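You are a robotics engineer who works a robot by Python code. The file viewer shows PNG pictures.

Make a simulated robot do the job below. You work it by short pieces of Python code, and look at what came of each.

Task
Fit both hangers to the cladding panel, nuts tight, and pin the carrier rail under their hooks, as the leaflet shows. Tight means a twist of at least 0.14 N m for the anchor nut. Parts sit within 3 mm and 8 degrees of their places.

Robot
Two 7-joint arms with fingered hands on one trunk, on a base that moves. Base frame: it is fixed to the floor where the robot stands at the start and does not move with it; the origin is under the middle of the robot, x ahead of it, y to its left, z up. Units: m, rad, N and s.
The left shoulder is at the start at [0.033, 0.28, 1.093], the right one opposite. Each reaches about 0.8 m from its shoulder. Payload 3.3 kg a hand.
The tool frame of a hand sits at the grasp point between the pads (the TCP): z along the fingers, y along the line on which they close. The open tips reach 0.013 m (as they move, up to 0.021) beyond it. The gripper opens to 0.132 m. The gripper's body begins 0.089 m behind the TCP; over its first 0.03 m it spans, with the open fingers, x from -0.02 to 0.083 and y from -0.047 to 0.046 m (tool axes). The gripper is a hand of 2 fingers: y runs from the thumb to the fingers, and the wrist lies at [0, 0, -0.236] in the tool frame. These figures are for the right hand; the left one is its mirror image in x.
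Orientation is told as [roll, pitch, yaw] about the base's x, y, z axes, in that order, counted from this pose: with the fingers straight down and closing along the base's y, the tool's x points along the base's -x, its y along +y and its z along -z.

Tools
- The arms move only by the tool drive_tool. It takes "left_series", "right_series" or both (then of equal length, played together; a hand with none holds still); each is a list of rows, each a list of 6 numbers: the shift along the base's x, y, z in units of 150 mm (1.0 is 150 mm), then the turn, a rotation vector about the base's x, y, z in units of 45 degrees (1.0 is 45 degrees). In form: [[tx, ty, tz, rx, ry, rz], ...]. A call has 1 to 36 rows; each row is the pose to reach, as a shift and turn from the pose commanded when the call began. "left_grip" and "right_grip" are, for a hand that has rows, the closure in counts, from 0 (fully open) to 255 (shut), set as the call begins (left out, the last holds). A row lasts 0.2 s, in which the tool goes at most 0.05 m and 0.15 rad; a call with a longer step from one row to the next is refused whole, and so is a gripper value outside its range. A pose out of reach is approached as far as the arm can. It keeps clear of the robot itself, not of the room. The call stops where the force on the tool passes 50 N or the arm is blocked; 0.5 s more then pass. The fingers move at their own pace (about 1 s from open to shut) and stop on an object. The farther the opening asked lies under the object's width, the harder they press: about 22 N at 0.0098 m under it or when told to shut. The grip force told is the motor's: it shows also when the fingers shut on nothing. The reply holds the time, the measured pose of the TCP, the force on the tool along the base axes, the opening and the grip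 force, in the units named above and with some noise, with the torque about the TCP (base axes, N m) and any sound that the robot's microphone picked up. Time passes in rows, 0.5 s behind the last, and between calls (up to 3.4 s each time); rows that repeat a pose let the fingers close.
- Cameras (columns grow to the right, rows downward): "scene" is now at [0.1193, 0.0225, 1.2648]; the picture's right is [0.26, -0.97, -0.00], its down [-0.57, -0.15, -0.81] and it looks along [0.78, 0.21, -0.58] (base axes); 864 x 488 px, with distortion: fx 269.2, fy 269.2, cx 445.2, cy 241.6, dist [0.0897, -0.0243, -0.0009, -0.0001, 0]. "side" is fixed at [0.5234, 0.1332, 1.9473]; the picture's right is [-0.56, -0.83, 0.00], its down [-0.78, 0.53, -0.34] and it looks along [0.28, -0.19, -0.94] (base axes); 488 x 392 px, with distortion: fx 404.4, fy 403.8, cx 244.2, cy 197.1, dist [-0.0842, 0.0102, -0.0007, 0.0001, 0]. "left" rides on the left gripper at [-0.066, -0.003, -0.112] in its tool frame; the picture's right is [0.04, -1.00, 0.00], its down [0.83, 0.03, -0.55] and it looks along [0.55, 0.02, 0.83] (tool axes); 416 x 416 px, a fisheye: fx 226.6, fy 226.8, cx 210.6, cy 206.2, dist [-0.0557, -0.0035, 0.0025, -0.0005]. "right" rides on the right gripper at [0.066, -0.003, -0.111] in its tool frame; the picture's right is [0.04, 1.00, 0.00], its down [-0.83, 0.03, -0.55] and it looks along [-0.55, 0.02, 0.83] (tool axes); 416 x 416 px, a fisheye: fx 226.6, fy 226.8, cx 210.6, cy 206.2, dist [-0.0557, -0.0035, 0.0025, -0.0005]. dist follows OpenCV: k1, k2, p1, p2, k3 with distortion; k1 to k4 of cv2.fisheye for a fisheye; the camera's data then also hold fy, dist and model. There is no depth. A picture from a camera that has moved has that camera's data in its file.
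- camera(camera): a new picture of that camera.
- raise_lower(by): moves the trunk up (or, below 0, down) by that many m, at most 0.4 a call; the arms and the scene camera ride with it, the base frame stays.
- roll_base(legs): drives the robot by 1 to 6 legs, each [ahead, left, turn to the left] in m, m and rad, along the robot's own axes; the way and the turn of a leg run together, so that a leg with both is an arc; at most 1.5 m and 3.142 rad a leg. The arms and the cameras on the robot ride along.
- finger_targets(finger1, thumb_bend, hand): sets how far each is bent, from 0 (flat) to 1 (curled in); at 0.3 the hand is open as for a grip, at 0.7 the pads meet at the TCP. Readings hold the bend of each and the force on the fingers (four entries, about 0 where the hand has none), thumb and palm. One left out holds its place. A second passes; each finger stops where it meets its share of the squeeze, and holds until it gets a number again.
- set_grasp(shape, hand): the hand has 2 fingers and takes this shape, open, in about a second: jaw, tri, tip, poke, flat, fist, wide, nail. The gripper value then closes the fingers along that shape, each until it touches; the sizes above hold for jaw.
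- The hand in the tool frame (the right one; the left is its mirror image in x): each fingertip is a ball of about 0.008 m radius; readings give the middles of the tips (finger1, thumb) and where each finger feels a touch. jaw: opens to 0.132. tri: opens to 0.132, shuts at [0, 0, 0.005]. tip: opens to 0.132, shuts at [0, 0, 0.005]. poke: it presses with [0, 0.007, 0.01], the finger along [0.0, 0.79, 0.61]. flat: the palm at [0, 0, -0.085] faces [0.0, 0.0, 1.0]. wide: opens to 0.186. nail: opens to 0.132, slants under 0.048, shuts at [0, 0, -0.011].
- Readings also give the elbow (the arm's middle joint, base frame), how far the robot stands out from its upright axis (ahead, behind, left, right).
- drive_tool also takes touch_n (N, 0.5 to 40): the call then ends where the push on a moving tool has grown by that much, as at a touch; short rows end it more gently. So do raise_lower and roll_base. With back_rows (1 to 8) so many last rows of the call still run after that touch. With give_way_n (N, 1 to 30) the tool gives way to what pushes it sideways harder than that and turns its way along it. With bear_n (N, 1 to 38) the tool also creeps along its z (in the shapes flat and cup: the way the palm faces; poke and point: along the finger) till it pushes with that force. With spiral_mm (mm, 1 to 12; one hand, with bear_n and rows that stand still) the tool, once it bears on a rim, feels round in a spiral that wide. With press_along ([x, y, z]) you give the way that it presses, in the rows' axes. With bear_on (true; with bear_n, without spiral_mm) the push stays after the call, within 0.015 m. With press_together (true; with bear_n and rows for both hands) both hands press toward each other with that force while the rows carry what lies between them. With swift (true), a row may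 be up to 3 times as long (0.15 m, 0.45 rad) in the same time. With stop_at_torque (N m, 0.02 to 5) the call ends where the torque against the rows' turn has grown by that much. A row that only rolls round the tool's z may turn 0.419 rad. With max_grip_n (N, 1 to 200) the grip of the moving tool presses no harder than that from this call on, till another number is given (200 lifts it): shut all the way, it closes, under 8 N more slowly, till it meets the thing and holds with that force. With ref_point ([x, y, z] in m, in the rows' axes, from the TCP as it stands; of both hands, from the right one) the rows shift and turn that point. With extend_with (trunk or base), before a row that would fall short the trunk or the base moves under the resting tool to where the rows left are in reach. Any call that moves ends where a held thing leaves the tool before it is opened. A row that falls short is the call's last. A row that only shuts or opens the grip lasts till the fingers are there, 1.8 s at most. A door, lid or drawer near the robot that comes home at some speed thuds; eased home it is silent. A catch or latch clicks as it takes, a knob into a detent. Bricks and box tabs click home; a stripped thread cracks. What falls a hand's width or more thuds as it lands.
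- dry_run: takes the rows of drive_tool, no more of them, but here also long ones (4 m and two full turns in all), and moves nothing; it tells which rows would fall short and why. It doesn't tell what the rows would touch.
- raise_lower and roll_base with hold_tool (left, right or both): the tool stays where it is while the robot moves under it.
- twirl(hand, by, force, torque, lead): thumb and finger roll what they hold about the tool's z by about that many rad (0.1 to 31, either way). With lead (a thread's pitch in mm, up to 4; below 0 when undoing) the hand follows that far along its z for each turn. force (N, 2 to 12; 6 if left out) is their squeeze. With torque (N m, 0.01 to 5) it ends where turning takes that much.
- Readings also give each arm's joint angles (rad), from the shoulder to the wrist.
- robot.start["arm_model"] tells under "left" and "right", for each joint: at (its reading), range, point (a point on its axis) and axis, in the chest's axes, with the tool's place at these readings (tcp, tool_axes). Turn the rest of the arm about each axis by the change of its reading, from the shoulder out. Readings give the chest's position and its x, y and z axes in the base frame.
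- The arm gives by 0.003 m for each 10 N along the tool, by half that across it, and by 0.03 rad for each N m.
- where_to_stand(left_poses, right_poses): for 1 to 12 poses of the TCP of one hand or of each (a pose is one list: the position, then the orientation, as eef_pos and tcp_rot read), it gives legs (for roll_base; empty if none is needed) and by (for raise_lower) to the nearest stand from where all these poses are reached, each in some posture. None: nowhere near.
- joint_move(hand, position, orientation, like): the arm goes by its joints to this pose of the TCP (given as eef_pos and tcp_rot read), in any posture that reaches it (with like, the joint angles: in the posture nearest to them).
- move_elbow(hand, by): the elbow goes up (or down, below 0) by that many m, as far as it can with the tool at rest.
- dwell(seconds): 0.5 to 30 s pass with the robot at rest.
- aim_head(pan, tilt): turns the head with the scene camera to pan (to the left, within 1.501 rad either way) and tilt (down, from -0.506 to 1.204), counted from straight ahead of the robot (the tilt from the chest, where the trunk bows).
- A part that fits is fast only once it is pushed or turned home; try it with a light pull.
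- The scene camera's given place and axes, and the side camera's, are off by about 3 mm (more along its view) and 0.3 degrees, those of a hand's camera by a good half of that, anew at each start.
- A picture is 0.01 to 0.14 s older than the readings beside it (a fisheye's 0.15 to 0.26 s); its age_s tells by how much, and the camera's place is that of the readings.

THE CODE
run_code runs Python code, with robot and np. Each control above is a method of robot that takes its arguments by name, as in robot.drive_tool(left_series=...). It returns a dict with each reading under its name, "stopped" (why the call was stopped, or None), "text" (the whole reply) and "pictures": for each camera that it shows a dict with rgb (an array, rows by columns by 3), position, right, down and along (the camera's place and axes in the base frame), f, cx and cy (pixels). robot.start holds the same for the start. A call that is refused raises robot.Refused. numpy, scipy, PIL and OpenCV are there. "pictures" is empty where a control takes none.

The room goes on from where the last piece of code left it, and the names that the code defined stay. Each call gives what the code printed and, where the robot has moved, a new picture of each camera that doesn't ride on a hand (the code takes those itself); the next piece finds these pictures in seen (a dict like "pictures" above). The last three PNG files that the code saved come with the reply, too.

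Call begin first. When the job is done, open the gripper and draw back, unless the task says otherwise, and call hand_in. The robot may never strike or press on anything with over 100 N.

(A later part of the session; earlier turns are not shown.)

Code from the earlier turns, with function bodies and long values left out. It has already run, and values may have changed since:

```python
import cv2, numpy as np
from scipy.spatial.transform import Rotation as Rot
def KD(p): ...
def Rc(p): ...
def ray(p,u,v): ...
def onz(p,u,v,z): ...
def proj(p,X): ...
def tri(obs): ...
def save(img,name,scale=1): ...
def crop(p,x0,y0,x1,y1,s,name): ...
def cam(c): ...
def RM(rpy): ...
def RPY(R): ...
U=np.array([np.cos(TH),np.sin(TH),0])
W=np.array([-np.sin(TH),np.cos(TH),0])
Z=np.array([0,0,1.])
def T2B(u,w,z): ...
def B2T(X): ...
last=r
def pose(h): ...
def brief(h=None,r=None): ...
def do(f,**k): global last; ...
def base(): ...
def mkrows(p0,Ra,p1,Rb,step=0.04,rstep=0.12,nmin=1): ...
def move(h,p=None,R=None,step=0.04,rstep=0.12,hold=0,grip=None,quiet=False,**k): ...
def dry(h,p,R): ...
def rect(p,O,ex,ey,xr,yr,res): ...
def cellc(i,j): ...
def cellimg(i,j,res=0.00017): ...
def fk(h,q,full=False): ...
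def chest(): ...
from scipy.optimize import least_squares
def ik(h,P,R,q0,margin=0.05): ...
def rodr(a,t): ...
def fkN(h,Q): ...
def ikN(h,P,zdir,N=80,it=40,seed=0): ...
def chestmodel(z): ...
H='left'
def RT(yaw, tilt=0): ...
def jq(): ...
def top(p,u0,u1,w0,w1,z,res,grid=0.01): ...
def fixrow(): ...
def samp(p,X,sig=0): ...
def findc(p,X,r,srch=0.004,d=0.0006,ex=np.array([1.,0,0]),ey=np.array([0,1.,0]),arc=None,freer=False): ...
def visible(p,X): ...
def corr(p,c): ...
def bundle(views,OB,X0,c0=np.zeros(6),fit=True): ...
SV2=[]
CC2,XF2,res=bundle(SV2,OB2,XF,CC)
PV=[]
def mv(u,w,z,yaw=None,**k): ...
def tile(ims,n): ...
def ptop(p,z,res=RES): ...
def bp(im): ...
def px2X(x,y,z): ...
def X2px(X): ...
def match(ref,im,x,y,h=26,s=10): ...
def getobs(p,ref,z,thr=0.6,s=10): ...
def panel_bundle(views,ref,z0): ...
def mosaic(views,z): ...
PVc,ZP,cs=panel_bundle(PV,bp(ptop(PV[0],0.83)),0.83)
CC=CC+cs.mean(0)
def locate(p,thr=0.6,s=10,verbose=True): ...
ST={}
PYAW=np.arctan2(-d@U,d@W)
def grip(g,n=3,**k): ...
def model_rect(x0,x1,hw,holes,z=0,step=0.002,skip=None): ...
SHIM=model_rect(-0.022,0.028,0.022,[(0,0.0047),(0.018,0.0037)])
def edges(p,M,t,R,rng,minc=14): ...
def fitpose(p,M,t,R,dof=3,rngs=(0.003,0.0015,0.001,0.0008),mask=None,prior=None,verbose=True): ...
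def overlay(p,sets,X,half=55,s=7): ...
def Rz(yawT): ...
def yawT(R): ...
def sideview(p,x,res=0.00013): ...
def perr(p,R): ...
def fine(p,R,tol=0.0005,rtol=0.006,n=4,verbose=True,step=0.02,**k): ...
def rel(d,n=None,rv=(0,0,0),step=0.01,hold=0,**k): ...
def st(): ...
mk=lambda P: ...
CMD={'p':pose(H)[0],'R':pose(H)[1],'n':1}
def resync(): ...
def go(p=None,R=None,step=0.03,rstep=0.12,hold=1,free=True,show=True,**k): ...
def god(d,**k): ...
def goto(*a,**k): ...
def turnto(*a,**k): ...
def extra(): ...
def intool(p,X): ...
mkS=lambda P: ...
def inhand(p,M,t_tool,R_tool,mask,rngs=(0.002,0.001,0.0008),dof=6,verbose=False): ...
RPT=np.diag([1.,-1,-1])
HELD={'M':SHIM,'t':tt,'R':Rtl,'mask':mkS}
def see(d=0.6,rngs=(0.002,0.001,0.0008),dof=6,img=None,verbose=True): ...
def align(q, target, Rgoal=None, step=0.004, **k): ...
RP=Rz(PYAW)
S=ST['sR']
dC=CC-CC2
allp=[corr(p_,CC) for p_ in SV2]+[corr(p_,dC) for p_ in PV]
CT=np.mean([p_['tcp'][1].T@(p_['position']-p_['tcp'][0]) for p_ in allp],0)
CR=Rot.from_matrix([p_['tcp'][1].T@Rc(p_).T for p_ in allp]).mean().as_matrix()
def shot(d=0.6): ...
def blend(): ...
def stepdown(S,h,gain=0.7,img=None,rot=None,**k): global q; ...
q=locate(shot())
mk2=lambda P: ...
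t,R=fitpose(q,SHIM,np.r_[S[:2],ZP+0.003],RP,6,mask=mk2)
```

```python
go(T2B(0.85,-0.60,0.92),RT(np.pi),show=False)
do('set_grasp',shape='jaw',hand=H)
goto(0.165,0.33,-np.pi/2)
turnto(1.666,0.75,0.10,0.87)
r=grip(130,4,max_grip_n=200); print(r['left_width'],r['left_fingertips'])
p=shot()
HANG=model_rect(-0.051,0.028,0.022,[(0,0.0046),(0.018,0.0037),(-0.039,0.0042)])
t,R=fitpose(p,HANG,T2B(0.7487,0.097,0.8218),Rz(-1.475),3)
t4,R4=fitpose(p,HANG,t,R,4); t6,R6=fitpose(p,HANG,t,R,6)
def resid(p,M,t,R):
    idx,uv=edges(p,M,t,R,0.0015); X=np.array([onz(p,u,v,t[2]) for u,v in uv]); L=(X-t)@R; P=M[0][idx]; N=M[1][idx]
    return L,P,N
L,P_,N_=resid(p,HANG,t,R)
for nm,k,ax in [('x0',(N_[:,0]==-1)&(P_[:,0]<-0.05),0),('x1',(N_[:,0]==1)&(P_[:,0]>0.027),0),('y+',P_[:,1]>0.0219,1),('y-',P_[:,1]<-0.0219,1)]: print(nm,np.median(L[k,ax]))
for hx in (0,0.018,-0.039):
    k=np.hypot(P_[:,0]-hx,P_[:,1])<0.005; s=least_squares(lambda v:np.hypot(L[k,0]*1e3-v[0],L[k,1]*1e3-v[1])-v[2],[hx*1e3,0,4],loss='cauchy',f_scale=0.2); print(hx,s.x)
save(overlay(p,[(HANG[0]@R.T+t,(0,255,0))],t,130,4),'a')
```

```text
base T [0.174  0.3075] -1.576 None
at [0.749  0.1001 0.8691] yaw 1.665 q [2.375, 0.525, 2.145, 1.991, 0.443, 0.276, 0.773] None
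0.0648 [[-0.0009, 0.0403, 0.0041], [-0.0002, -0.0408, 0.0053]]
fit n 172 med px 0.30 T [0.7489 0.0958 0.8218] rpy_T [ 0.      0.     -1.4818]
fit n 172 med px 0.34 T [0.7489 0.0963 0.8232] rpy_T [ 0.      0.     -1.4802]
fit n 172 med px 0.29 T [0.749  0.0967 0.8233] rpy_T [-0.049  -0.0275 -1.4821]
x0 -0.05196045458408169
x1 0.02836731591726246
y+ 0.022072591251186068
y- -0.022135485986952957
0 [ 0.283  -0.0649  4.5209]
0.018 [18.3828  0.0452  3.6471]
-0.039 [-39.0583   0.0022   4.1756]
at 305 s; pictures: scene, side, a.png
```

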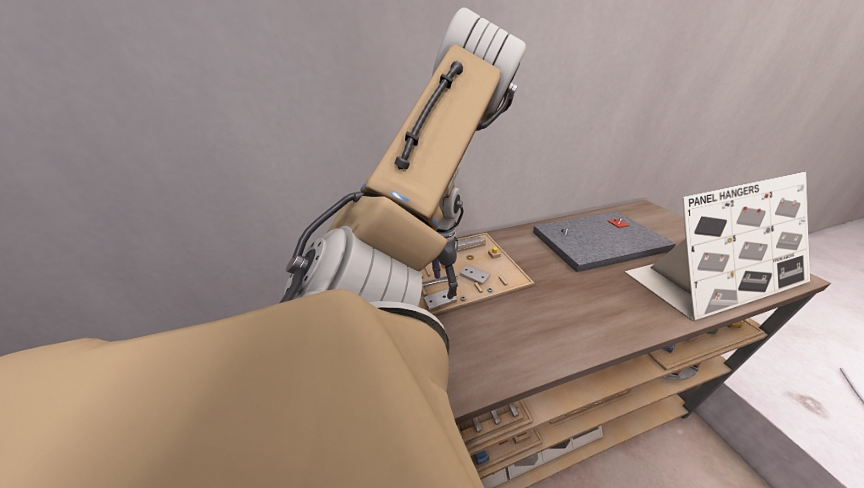

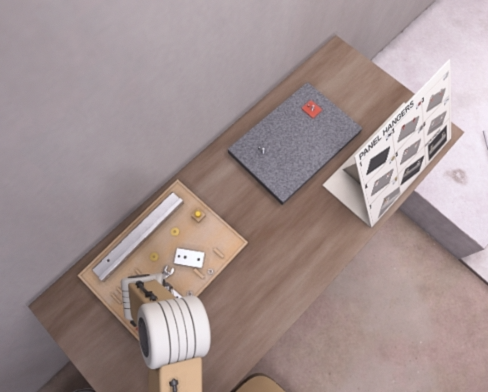

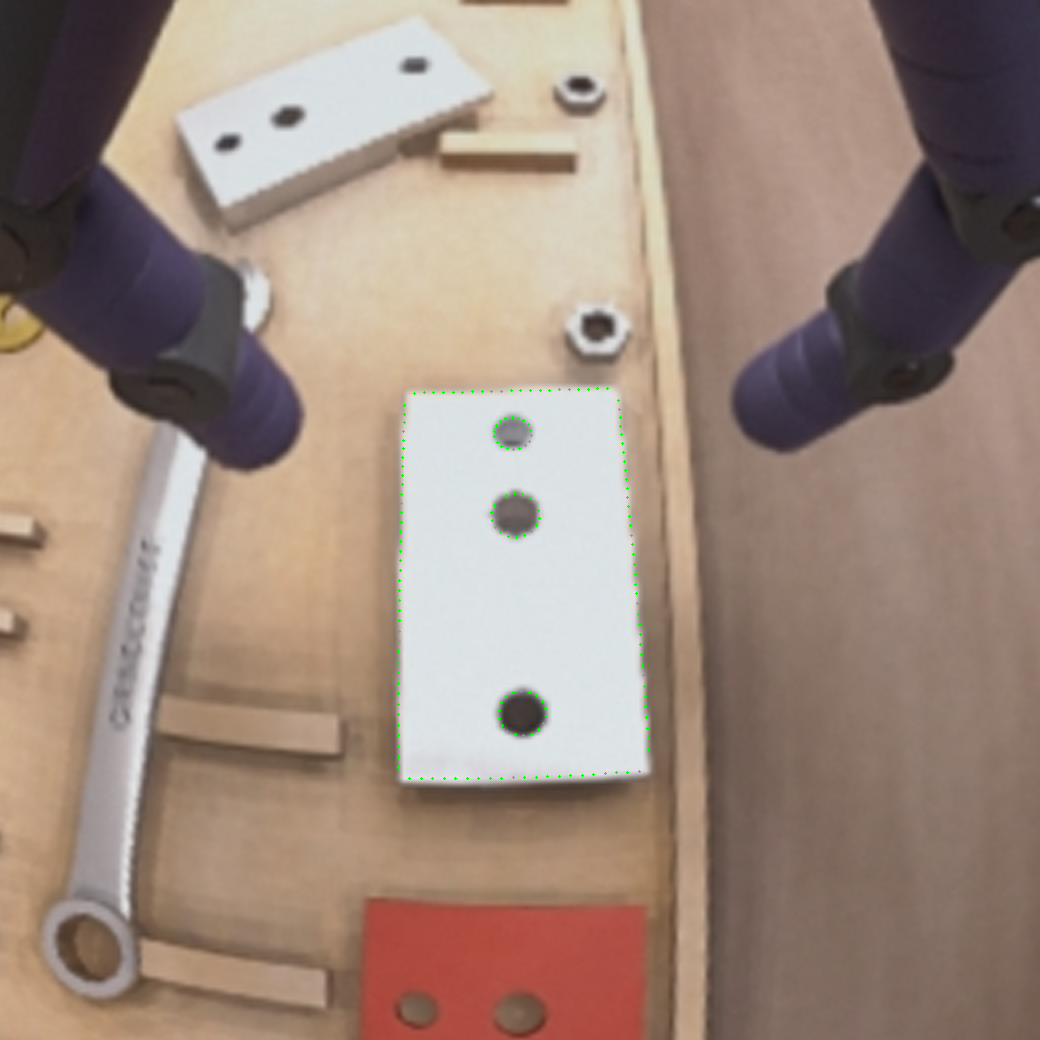

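```python
HANG=model_rect(-0.052,0.028,0.022,[(0,0.0045),(0.018,0.0036),(-0.0392,0.0042)])
tH,RH=fitpose(p,HANG,t,R,3)
r=grip(147,3); print(r['left_width'],r['left_fingertips'])
Rg=RT(yawT(RH)+np.pi); c=tH-0.003*RH[:,0]; yv=RH[:,1]; print(B2T(yv))
resync()
go(np.r_[c[:2]+0.002*yv[:2],0.842],Rg,step=0.01)
p=shot(); tH,RH=fitpose(p,HANG,tH,RH,3); c=tH-0.003*RH[:,0]; e=c+0.002*yv-p['tcp'][0]; print(B2T(e)*1e3)
god(np.r_[e[:2],0.8265-p['tcp'][0][2]],step=0.002,touch_n=3)
p=shot(); print(B2T(p['tcp'][0])); a=overlay(p,[],c,110,4)
god(0.011*yv,step=0.002,touch_n=5)
p=shot(); b=overlay(p,[],c,110,4)
mkH=lambda P:~((np.abs(P[:,1])>0.02)&(P[:,0]>-0.016)&(P[:,0]<0.022))
tH,RH=fitpose(p,HANG,tH+0.007*yv,RH,3,mask=mkH,rngs=(0.004,0.002,0.001,0.0008))
save(np.hstack([a,b]),'a')
```

```text
fit n 174 med px 0.25 T [0.7489 0.0956 0.8218] rpy_T [ 0.      0.     -1.4822]
0.0552 [[-0.0002, 0.0353, 0.0055], [-0.0001, -0.0356, 0.0035]]
[0.9961 0.0884 0.    ]
t 306.9 T [0.7501 0.0992 0.8432] rpy [-0.005, 0.004, 1.855] F [ 0.5293  0.6082 -0.7   ] M [0.002  0.0098 0.02  ] w 0.0554 g 0.1 ff [0.0, 0.0, 0.1, 0.0, 0.0, 0.1] stop None
fit n 174 med px 0.59 T [0.749  0.0959 0.8218] rpy_T [ 0.    0.   -1.48]
[ -0.0357   1.2317 -19.9657]
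t 309.9 T [0.7502 0.1006 0.828 ] rpy [-0.003, 0.002, 1.855] F [0.6078 0.4905 2.3   ] M [ 0.0118  0.0078 -0.01  ] w 0.0561 g 0.0 ff [1.0, 0.0, 0.0, 0.1, 0.0, 0.0] stop stopped in row 9 (left hand): the force on the tool changed by as much as was asked; the commanded pose now lies on the row's line, as far along as the tool got
[0.7522 0.1007 0.8265]
t 312.2 T [0.7632 0.1011 0.8275] rpy [-0.005, 0.002, 1.855] F [-0.5101  0.5097  0.9   ] M [ 0.0039 -0.0314  0.01  ] w 0.0565 g 0.0 ff [0.3, 0.1, 0.0, 0.1, 0.0, 0.0] stop None
fit n 136 med px 0.23 T [0.7567 0.0966 0.8218] rpy_T [ 0.     0.    -1.478]
at 313 s; pictures: scene, side, a.png
```

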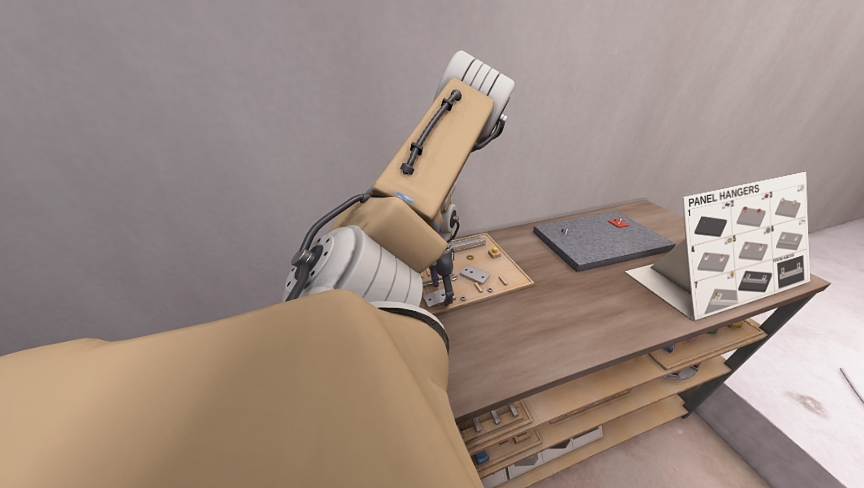

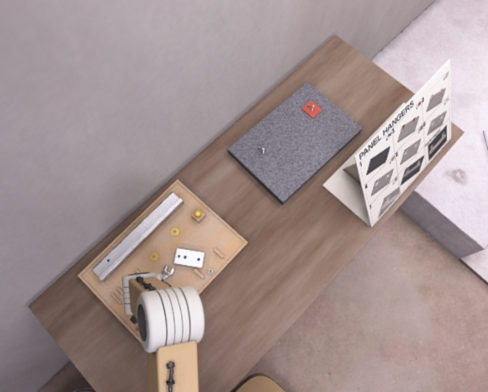

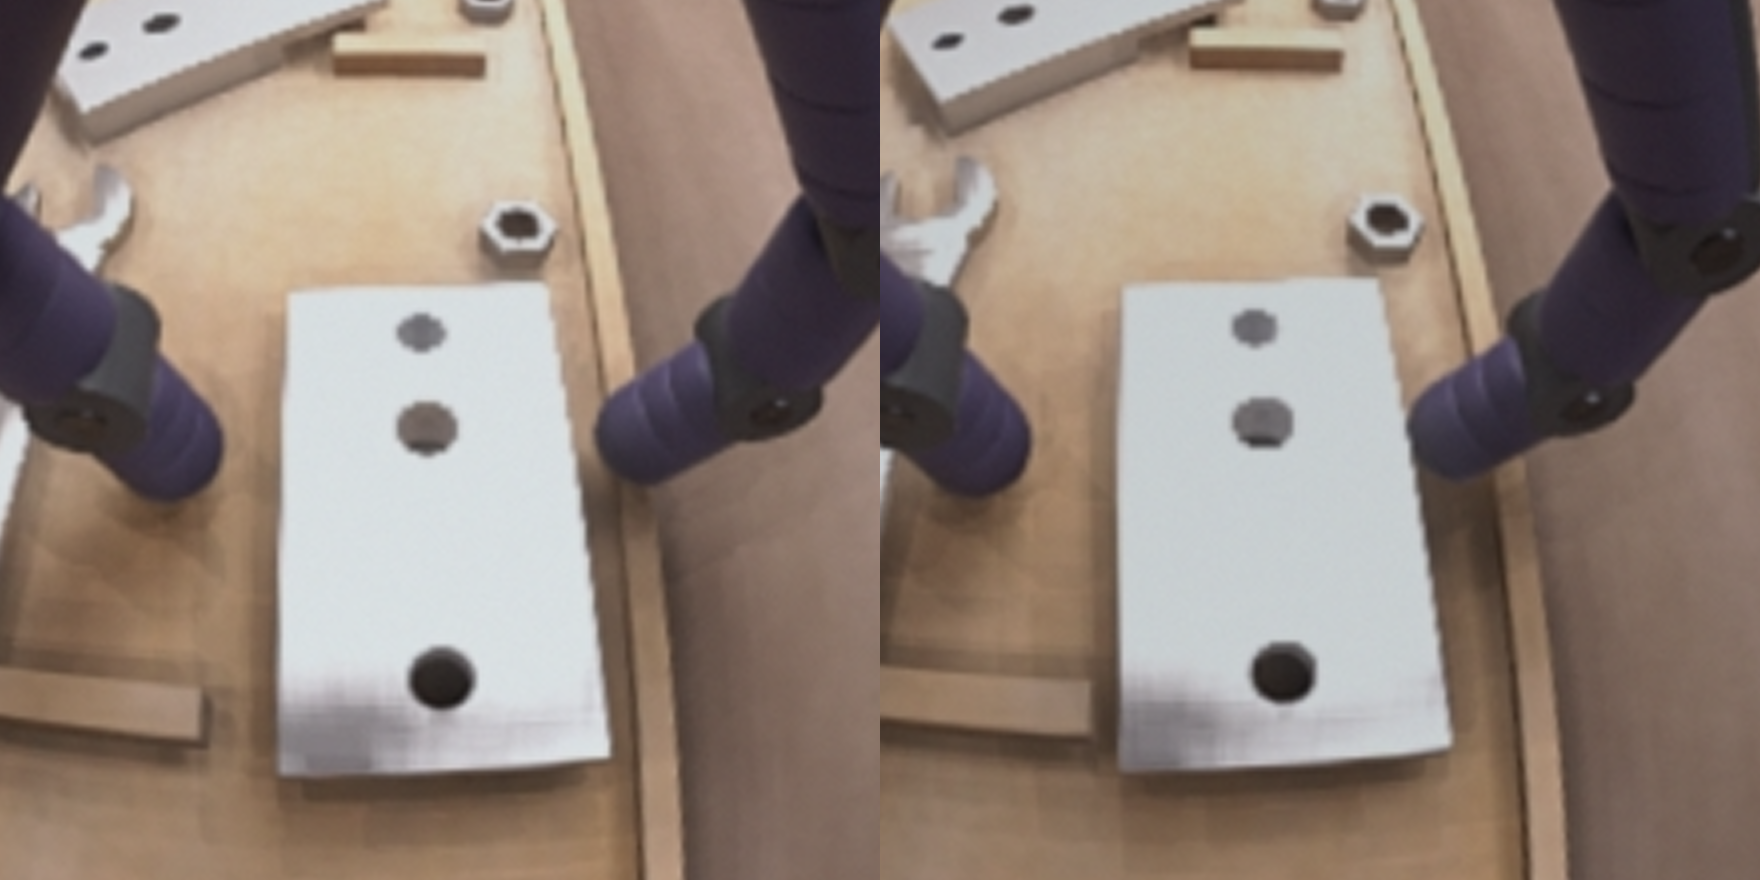

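```python
god(-0.002*yv,show=False)
god(-0.003*Z,step=0.001,touch_n=3)
god(-0.003*yv,hold=0,left_grip=158,show=False)
god(0*Z,hold=5,left_grip=255,max_grip_n=12); print(last['left_fingertips'])
god(0.025*Z,step=0.004); print(last['left_fingertips'])
p=shot()
tt,Rtl,t,R=inhand(p,HANG,np.array([0.003,0,0.002]),RPT,mkH,(0.004,0.002,0.001,0.0008),verbose=True); print(tt*1e3,Rot.from_matrix(RPT.T@Rtl).as_rotvec())
save(overlay(p,[(HANG[0]@R.T+t,(0,255,0))],t,120,4),'a')
```

```text
t 315.0 T [0.7599 0.1017 0.8233] rpy [-0.005, 0.002, 1.855] F [-0.6473  0.3331 -1.3   ] M [ 0.051  0.    -0.02 ] w 0.0561 g 0.2 ff [0.0, 0.0, 0.0, 0.0, 0.0, 0.0] stop None
t 317.2 T [0.7569 0.1012 0.8232] rpy [-0.005, 0.002, 1.855] F [ 1.1966 -0.6467  0.5   ] M [ 0.0078 -0.0118  0.02  ] w 0.0399 g 11.8 ff [10.4, 0.0, 0.0, 0.0, 10.8, 0.0] stop None
[[0.0005, 0.0274, 0.005], [-0.0006, -0.0284, 0.0046]]
t 319.1 T [0.7572 0.0998 0.8494] rpy [-0.005, 0.002, 1.855] F [-0.5295 -0.0983 -0.7   ] M [-0.0098  0.0529 -0.02  ] w 0.0396 g 11.7 ff [10.5, 0.0, 0.0, 0.0, 10.4, 0.0] stop None
[[0.0005, 0.0274, 0.005], [-0.0006, -0.0284, 0.0046]]
fit n 134 med px 0.20 T [0.7577 0.096  0.8465] rpy_T [-0.0155 -0.0274 -1.4815]
[ 3.9219 -0.5062  2.556 ] [-0.0178 -0.0251  0.0019]
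at 320 s; pictures: scene, side, a.png
```

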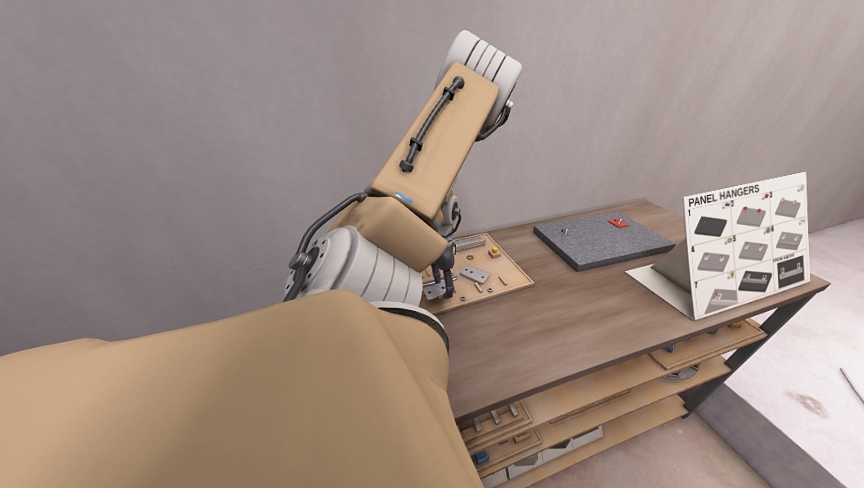

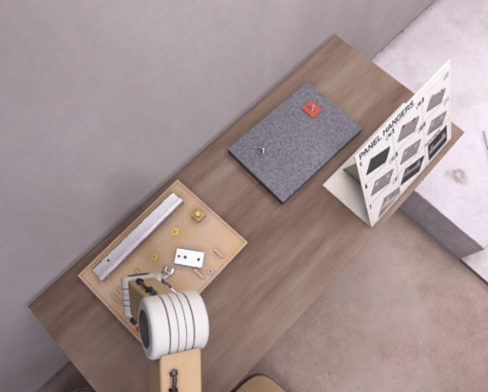

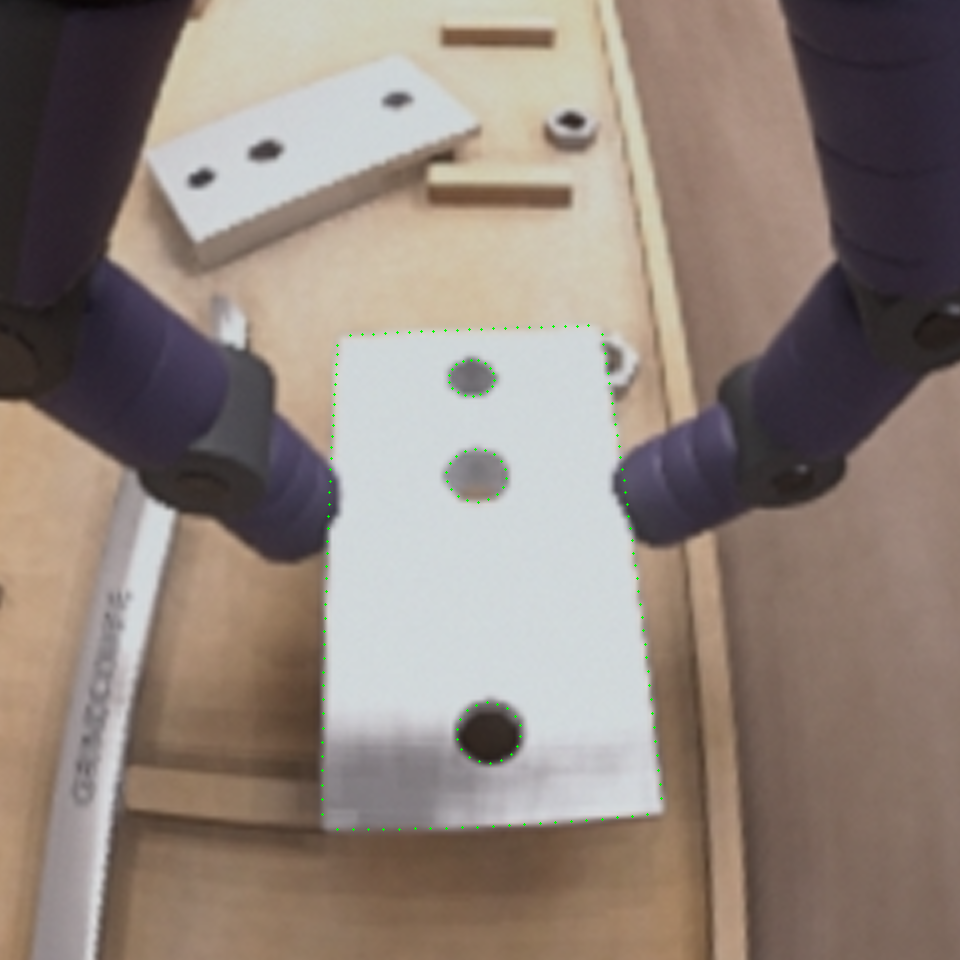

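```python
god(0.05*Z,show=False)
turnto(np.pi,0.80,0.10,0.90)
goto(0.165,-0.01,-np.pi/2)
go(T2B(0.82,-0.245,0.835),RT(np.pi),step=0.015)
p=shot(); a=p['rgb'][::-1,::-1]
god(-0.025*Z,step=0.0015,touch_n=2.5)
p=shot(); print(B2T(p['tcp'][0])); save(np.hstack([a,p['rgb'][::-1,::-1]]),'a',2)
```

```text
at [0.7991 0.1005 0.9022] yaw 3.14 q [2.608, 0.649, 2.143, 1.82, 0.195, 0.496, 2.124] None
base T [0.1636 0.0006] -1.582 None
t 328.3 T [ 0.8206 -0.245   0.8342] rpy [0.003, 0.001, -2.948] F [-0.0391 -0.1961 -0.8   ] M [0. 0. 0.] w 0.0396 g 12.2 ff [10.5, 0.1, 0.0, 0.0, 10.4, 0.0] stop None
t 332.6 T [ 0.821  -0.2452  0.8145] rpy [0.003, 0.001, -2.948] F [ 0.1961 -0.0391  0.1   ] M [-0.0353  0.0274  0.03  ] w 0.0395 g 12.4 ff [10.6, 0.0, 0.0, 0.1, 10.9, 0.1] stop stopped in row 16 (left hand): the force on the tool changed by as much as was asked; the commanded pose now lies on the row's line, as far along as the tool got
[ 0.8217 -0.2452  0.8139]
at 333 s; pictures: scene, side, a.png
```

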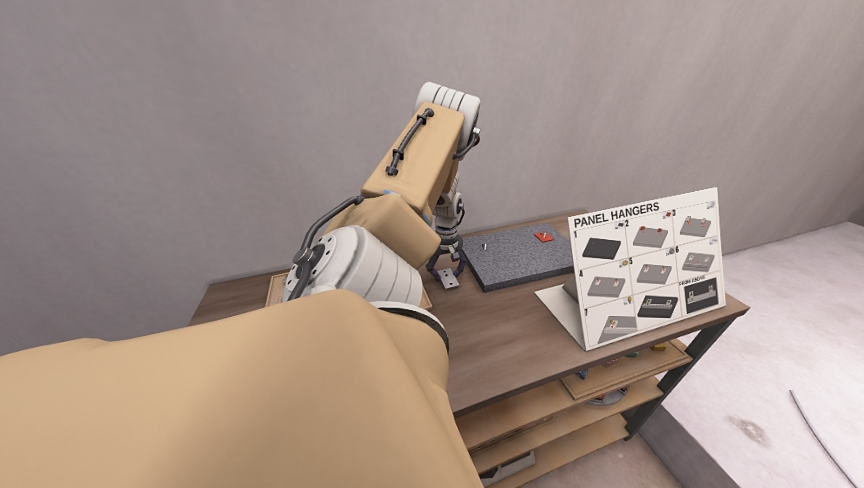

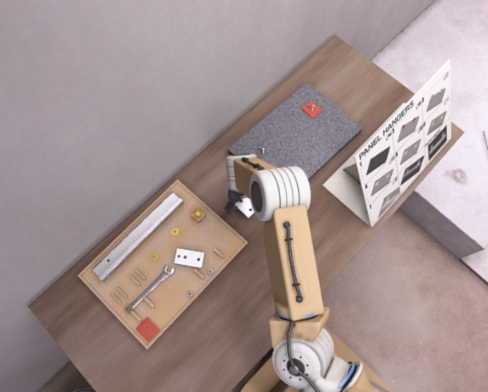

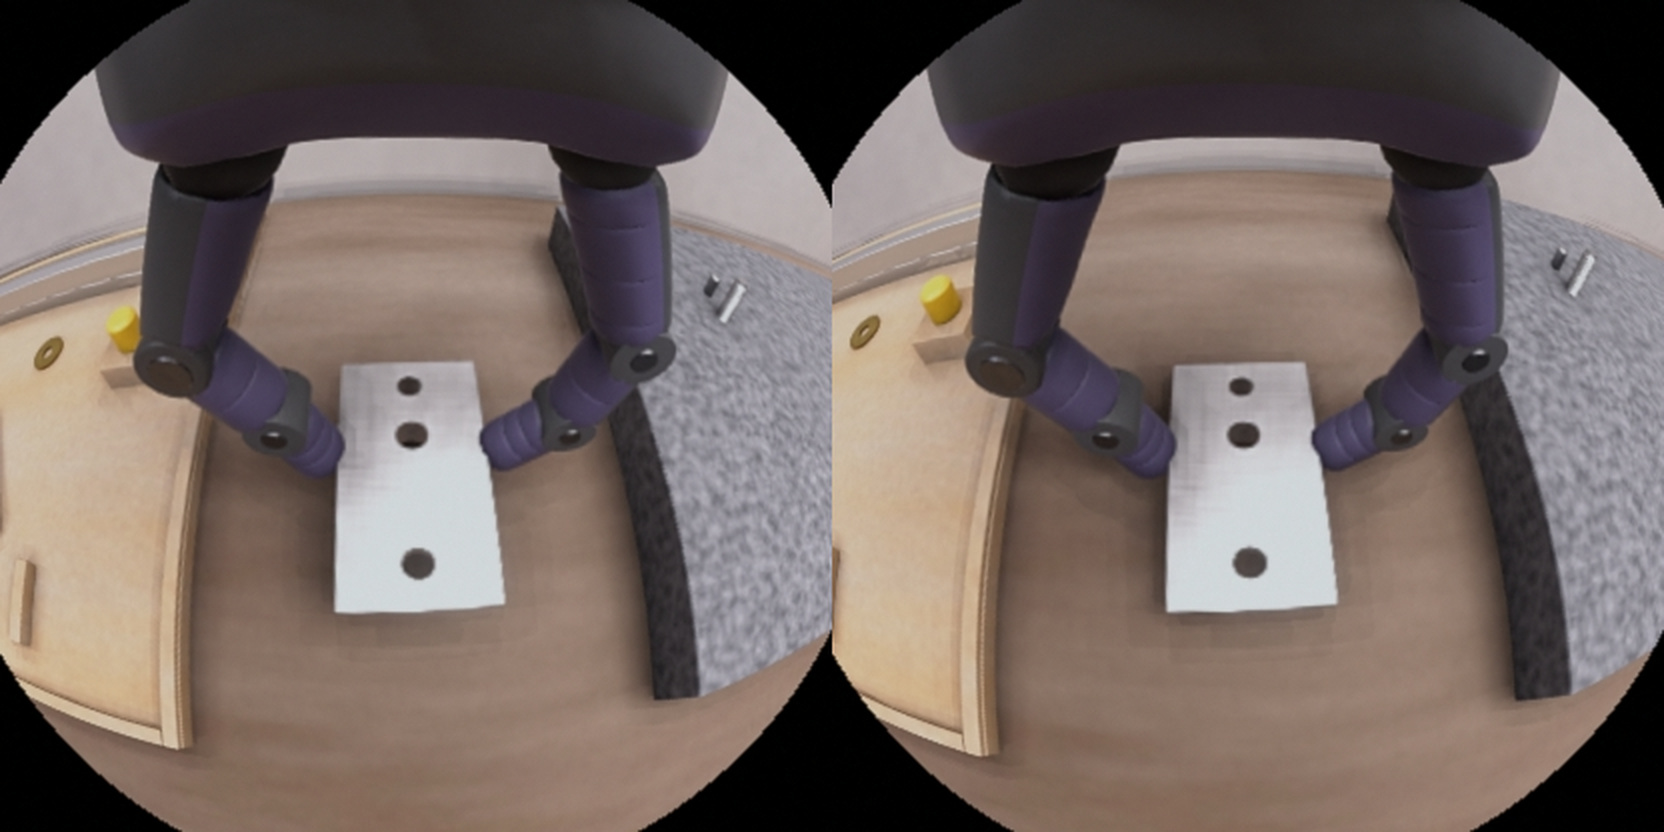

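```python
god(0*Z,hold=3,left_grip=140)
god(0.08*Z,step=0.01,show=False)
p=shot(); tHB,RHB=fitpose(p,HANG,T2B(0.825,-0.245,0.812),Rz(0),3)
go(T2B(0.78,-0.2,0.91),RT(np.pi),show=False)
goto(0.165,0.37,-np.pi/2)
do('set_grasp',shape='tip',hand=H); grip(225,4,max_grip_n=200)
go(T2B(0.745,0.194,0.86),RT(np.pi+0.025))
p=shot(); tS,RS=fitpose(p,SHIM,T2B(0.742,0.194,0.8135),Rz(0.025),3,mask=lambda P:P[:,0]<0.015)
e=tS+RS[:,0]*0.003+0.017*Z-p['tcp'][0]
god(e,step=0.01)
p=shot(); save(overlay(p,[(SHIM[0]@RS.T+tS,(0,255,0))],tS,120,4),'a'); jq()
```

```text
t 334.8 T [ 0.8214 -0.2456  0.8145] rpy [0.003, 0.001, -2.948] F [-0.3529 -0.2355 -0.5   ] M [ 0.0078 -0.0118  0.    ] w 0.0597 g 0.0 ff [0.0, 0.0, 0.1, 0.0, 0.0, 0.0] stop None
fit n 174 med px 0.22 T [ 0.8249 -0.2453  0.812 ] rpy_T [ 0.      0.     -0.0002]
base T [0.1702 0.3819] -1.562 None
t 346.4 T [0.7449 0.1929 0.8629] rpy [-0.003, -0.002, -2.923] F [ 0.7648  0.2553 -0.9   ] M [-0.0667 -0.0275 -0.02  ] w 0.0151 g 0.0 ff [0.0, 0.0, 0.0, 0.0, 0.0, 0.1] stop None
fit n 77 med px 0.22 T [0.7442 0.1941 0.8135] rpy_T [0.     0.     0.0328]
t 348.1 T [0.7465 0.1946 0.8293] rpy [-0.002, -0.002, -2.923] F [ 0.5492 -0.3136  0.4   ] M [0.0157 0.0275 0.    ] w 0.0151 g 0.1 ff [0.1, 0.0, 0.0, 0.1, 0.0, 0.1] stop None
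q [2.368, 0.677, 2.239, 1.96, 0.307, 0.204, 2.18] elbowT [0.6463 0.194  1.3164] chestz 1.1809
at 349 s; pictures: scene, side, a.png
```

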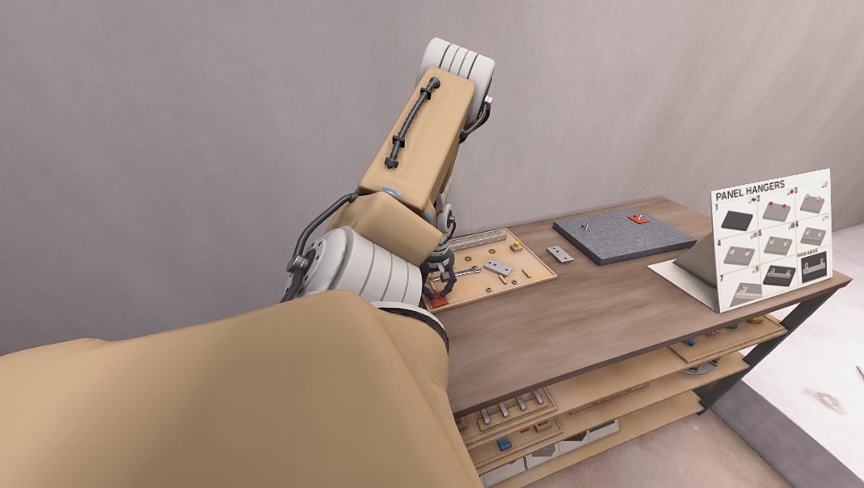

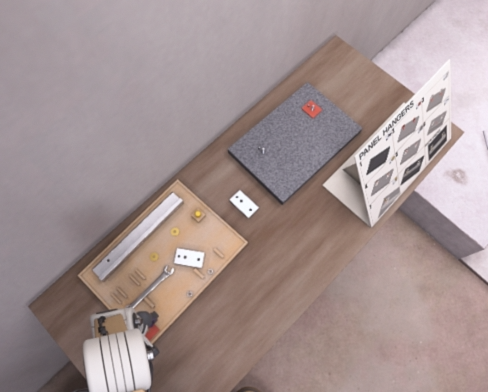

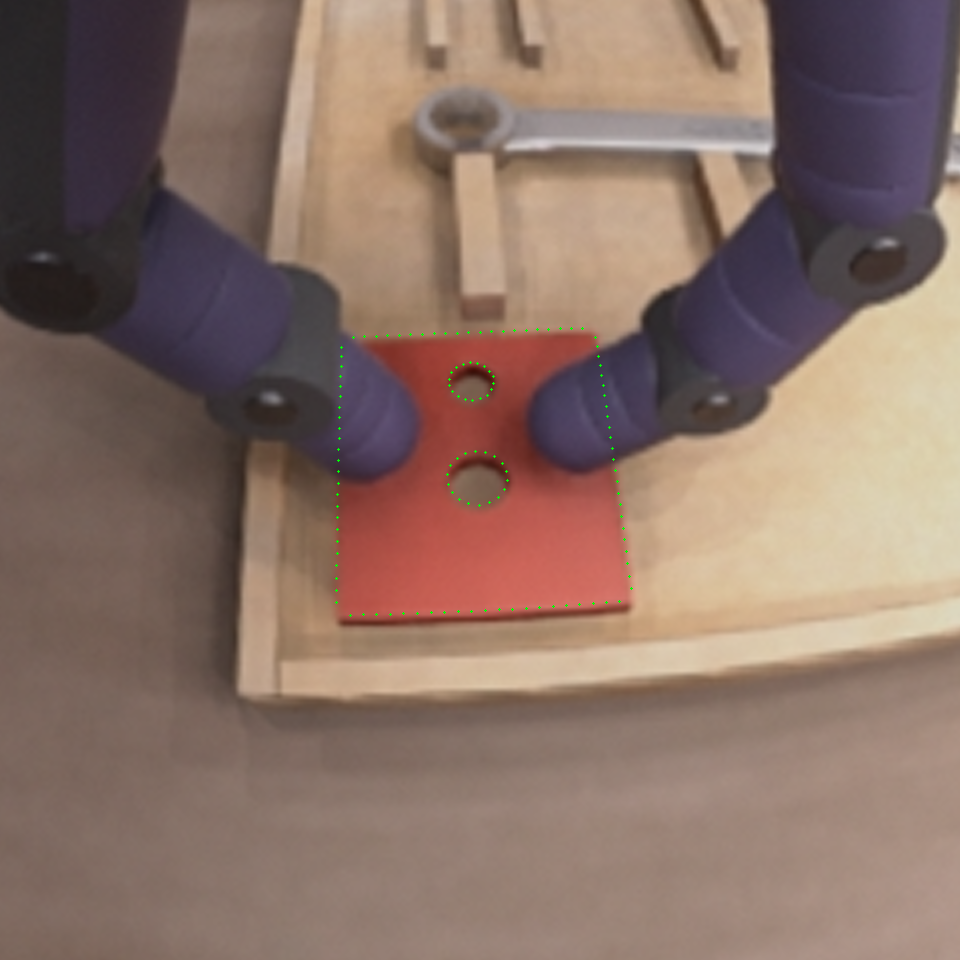

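```python
god(-0.007*Z,step=0.001,touch_n=2.0)
god(0*Z,hold=3,bear_n=4)
god(-0.05*W+0.0015*U,step=0.003,hold=1,bear_n=4)
god(0.035*Z,step=0.01,show=False)
do('set_grasp',shape='nail',hand=H); r=grip(160,5); print(r['left_width'],r['left_fingertips'])
p=shot()
tS,RS=fitpose(p,SHIM,tS-0.045*W+0.0015*U,RS,3,rngs=(0.007,0.004,0.002,0.001,0.0008))
save(overlay(p,[(SHIM[0]@RS.T+tS,(0,255,0))],tS,120,4),'a')
```

```text
t 349.8 T [0.7493 0.1952 0.8272] rpy [-0.002, -0.002, -2.923] F [-0.0589  0.2157  1.4   ] M [ 0.0314  0.0039 -0.03  ] w 0.0152 g 0.0 ff [0.2, 0.1, 0.0, 0.0, 1.0, 0.1] stop stopped in row 3 (left hand): the force on the tool changed by as much as was asked; the commanded pose now lies on the row's line, as far along as the tool got
t 351.1 T [0.7495 0.195  0.827 ] rpy [-0.003, -0.002, -2.923] F [ 0.3727 -0.1764  1.3   ] M [-0.0392  0.0078  0.04  ] w 0.0158 g 0.1 ff [1.7, 0.0, 0.0, 0.0, 0.1, 0.1] stop None
t 355.0 T [0.7495 0.1456 0.8268] rpy [-0.003, -0.002, -2.923] F [0.3138 0.0393 2.1   ] M [ 0.0118  0.0078 -0.01  ] w 0.0152 g 0.0 ff [0.1, 0.1, 0.0, 0.0, 2.0, 0.0] stop None
0.0496 [[0.0, 0.0315, -0.01], [-0.0004, -0.0326, -0.0095]]
fit n 44 med px 0.21 T [0.7437 0.1437 0.8135] rpy_T [0.     0.     0.0076]
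at 361 s; pictures: scene, side, a.png
```

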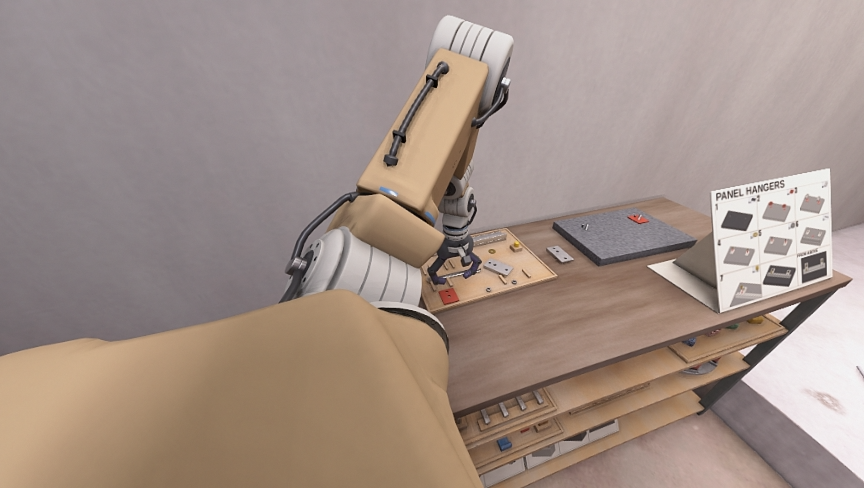

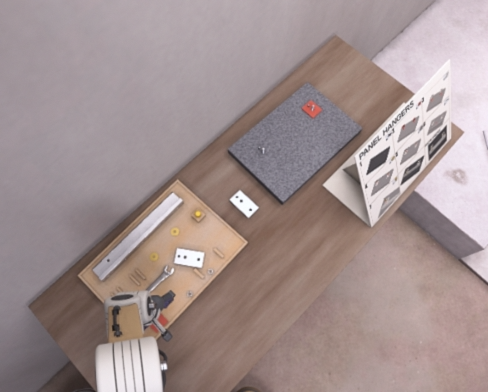

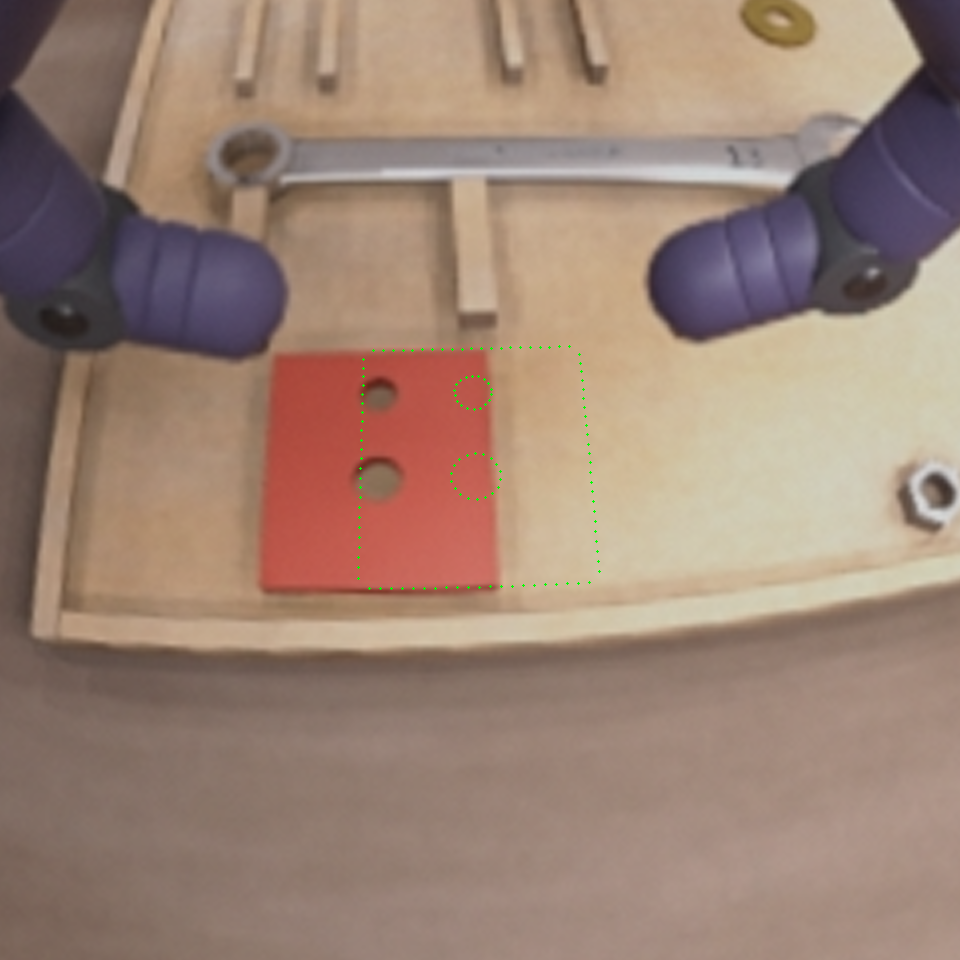

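```python
tS,RS=fitpose(p,SHIM,T2B(0.7437,0.163,0.8135),Rz(-0.02),3,rngs=(0.004,0.002,0.001,0.0008))
Rg=RT(yawT(RS)+np.pi); c=tS+RS[:,0]*0.003
god(c+0.008*Z-p['tcp'][0],R=Rg,step=0.01)
p=shot(); tS,RS=fitpose(p,SHIM,tS,RS,4,rngs=(0.002,0.0008)); c=tS+RS[:,0]*0.003; e=c-p['tcp'][0]; print(B2T(e)*1e3)
god(e-0.002*Z,step=0.003)
god(0*Z,hold=6,bear_n=3); print(last['left_fingertips'])
p=shot(0.5); tS,RS=fitpose(p,SHIM,tS,RS,4,rngs=(0.002,0.0008)); print('in tool',intool(p,tS+RS[:,0]*0.003)*1e3)
save(overlay(p,[],tS,120,4),'a')
```

```text
fit n 126 med px 0.18 T [0.7436 0.1624 0.8135] rpy_T [0.     0.     0.0152]
t 362.1 T [0.7465 0.1607 0.8219] rpy [0.008, 0.002, -2.922] F [-0.5688  0.2155 -0.1   ] M [-0.0098  0.002  -0.01  ] w 0.0496 g 0.0 ff [0.0, 0.0, 0.1, 0.0, 0.0, 0.0] stop None
fit n 126 med px 0.15 T [0.7436 0.1624 0.8141] rpy_T [0.    0.    0.014]
[-0.1775  2.044  -8.1747]
t 363.8 T [0.7481 0.1628 0.8119] rpy [0.008, 0.002, -2.924] F [ 0.765  -0.2546 -0.3   ] M [ 0.0098 -0.002  -0.01  ] w 0.0496 g 0.0 ff [0.0, 0.1, 0.0, 0.0, 0.0, 0.0] stop None
t 365.7 T [0.7484 0.1654 0.8072] rpy [0.005, 0.001, -2.923] F [0.5289 1.628  3.6   ] M [ 0.0274  0.0353 -0.05  ] w 0.0491 g 0.1 ff [1.3, 0.0, 0.0, 0.0, 2.2, 0.0] stop None
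[[0.0, 0.0315, -0.01], [0.0001, -0.0327, -0.0108]]
fit n 126 med px 0.12 T [0.7438 0.1629 0.8143] rpy_T [0.     0.     0.0148]
in tool [-1.789   2.0259 -6.2242]
at 366 s; pictures: scene, side, a.png
```

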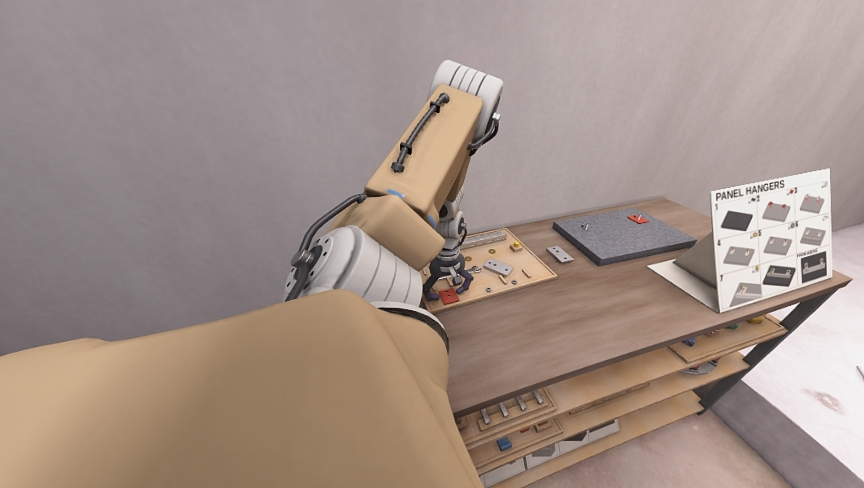

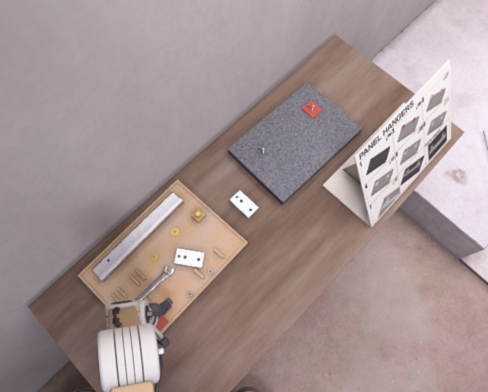

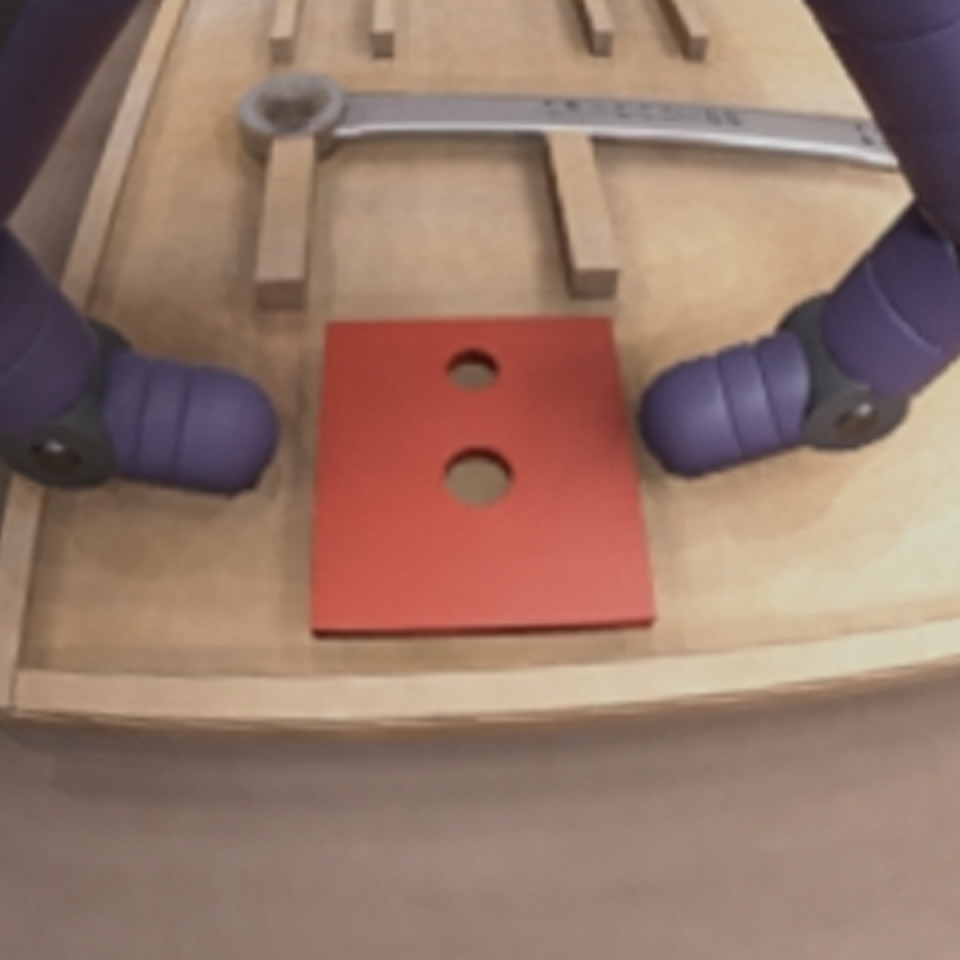

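```python
god(-0.001*W,hold=5,bear_n=3,left_grip=166); print(last['left_fingertips'])
god(0*Z,hold=6,bear_n=3,left_grip=255,max_grip_n=5); print(last['left_fingertips'])
god(0.016*Z,step=0.004)
p=shot(0.5)
tt,Rtl,t,R=inhand(p,SHIM,np.array([-0.004,0.0005,-0.0062]),RPT,mkS,(0.003,0.0015,0.0008),verbose=True); print(tt*1e3,Rot.from_matrix(RPT.T@Rtl).as_rotvec())
save(overlay(p,[(SHIM[0]@R.T+t,(0,255,0))],t,110,4),'a')
if t[2]>0.82 and last['left_width']>0.035:
    god(0.05*Z,step=0.01,show=False)
    go(T2B(0.86,0.18,0.91),RT(np.pi+PYAW),show=False)
    goto(0.165,-0.20,-np.pi/2)
    HELD={'M':SHIM,'t':tt,'R':Rtl,'mask':mkS}
    S=ST['sL']
    go(S+0.03*Z,RT(np.pi+PYAW),step=0.015)
    q=see(img='b')
```

```text
t 367.3 T [0.7482 0.1635 0.8064] rpy [0.006, 0.001, -2.922] F [ 0.118  -0.9413  1.6   ] M [ 0.0353 -0.0274  0.03  ] w 0.0484 g 0.0 ff [0.3, 0.0, 0.0, 0.1, 0.4, 0.0] stop stopped in row 3 (left hand): the held thing left the tool; the commanded pose is now the measured one
[[-0.0004, 0.0313, -0.0112], [0.0, -0.0322, -0.0111]]
t 369.3 T [0.7484 0.1638 0.8061] rpy [0.006, 0.001, -2.922] F [-0.7058 -0.471   4.    ] M [-0.0098  0.002   0.02  ] w 0.0382 g 4.6 ff [4.1, 0.0, 0.0, 0.0, 4.1, 0.0] stop None
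[[0.0002, 0.0261, -0.0117], [0.0001, -0.0277, -0.0108]]
t 370.7 T [0.7478 0.1644 0.8229] rpy [0.006, 0.001, -2.924] F [-0.2155 -0.5688 -0.1   ] M [-0.002  -0.0098  0.    ] w 0.0368 g 5.3 ff [4.1, 0.0, 0.0, 0.0, 4.0, 0.0] stop None
fit n 93 med px 0.11 T [0.7432 0.1659 0.8287] rpy_T [-0.0111  0.0054  0.0198]
[-5.0733 -0.0991 -5.669 ] [-0.0048  0.0069 -0.0029]
base T [ 0.1571 -0.1949] -1.5590000000000002 None
t 379.8 T [ 0.8837 -0.4034  0.8858] rpy [0.001, 0.0, -2.975] F [ 0.0391  0.1961 -0.1   ] M [ 0.002   0.0098 -0.01  ] w 0.0367 g 5.0 ff [4.5, 0.1, 0.0, 0.1, 4.4, 0.0] stop None
part T [ 0.8785 -0.4026  0.8923] rpy [0.007 0.001 0.005] in tool [-5.1  0.6 -5.4] reg shift [ 0.4 -0.6  0.1] Fz 0.1
at 380 s; pictures: scene, side, a.png, b.png
```

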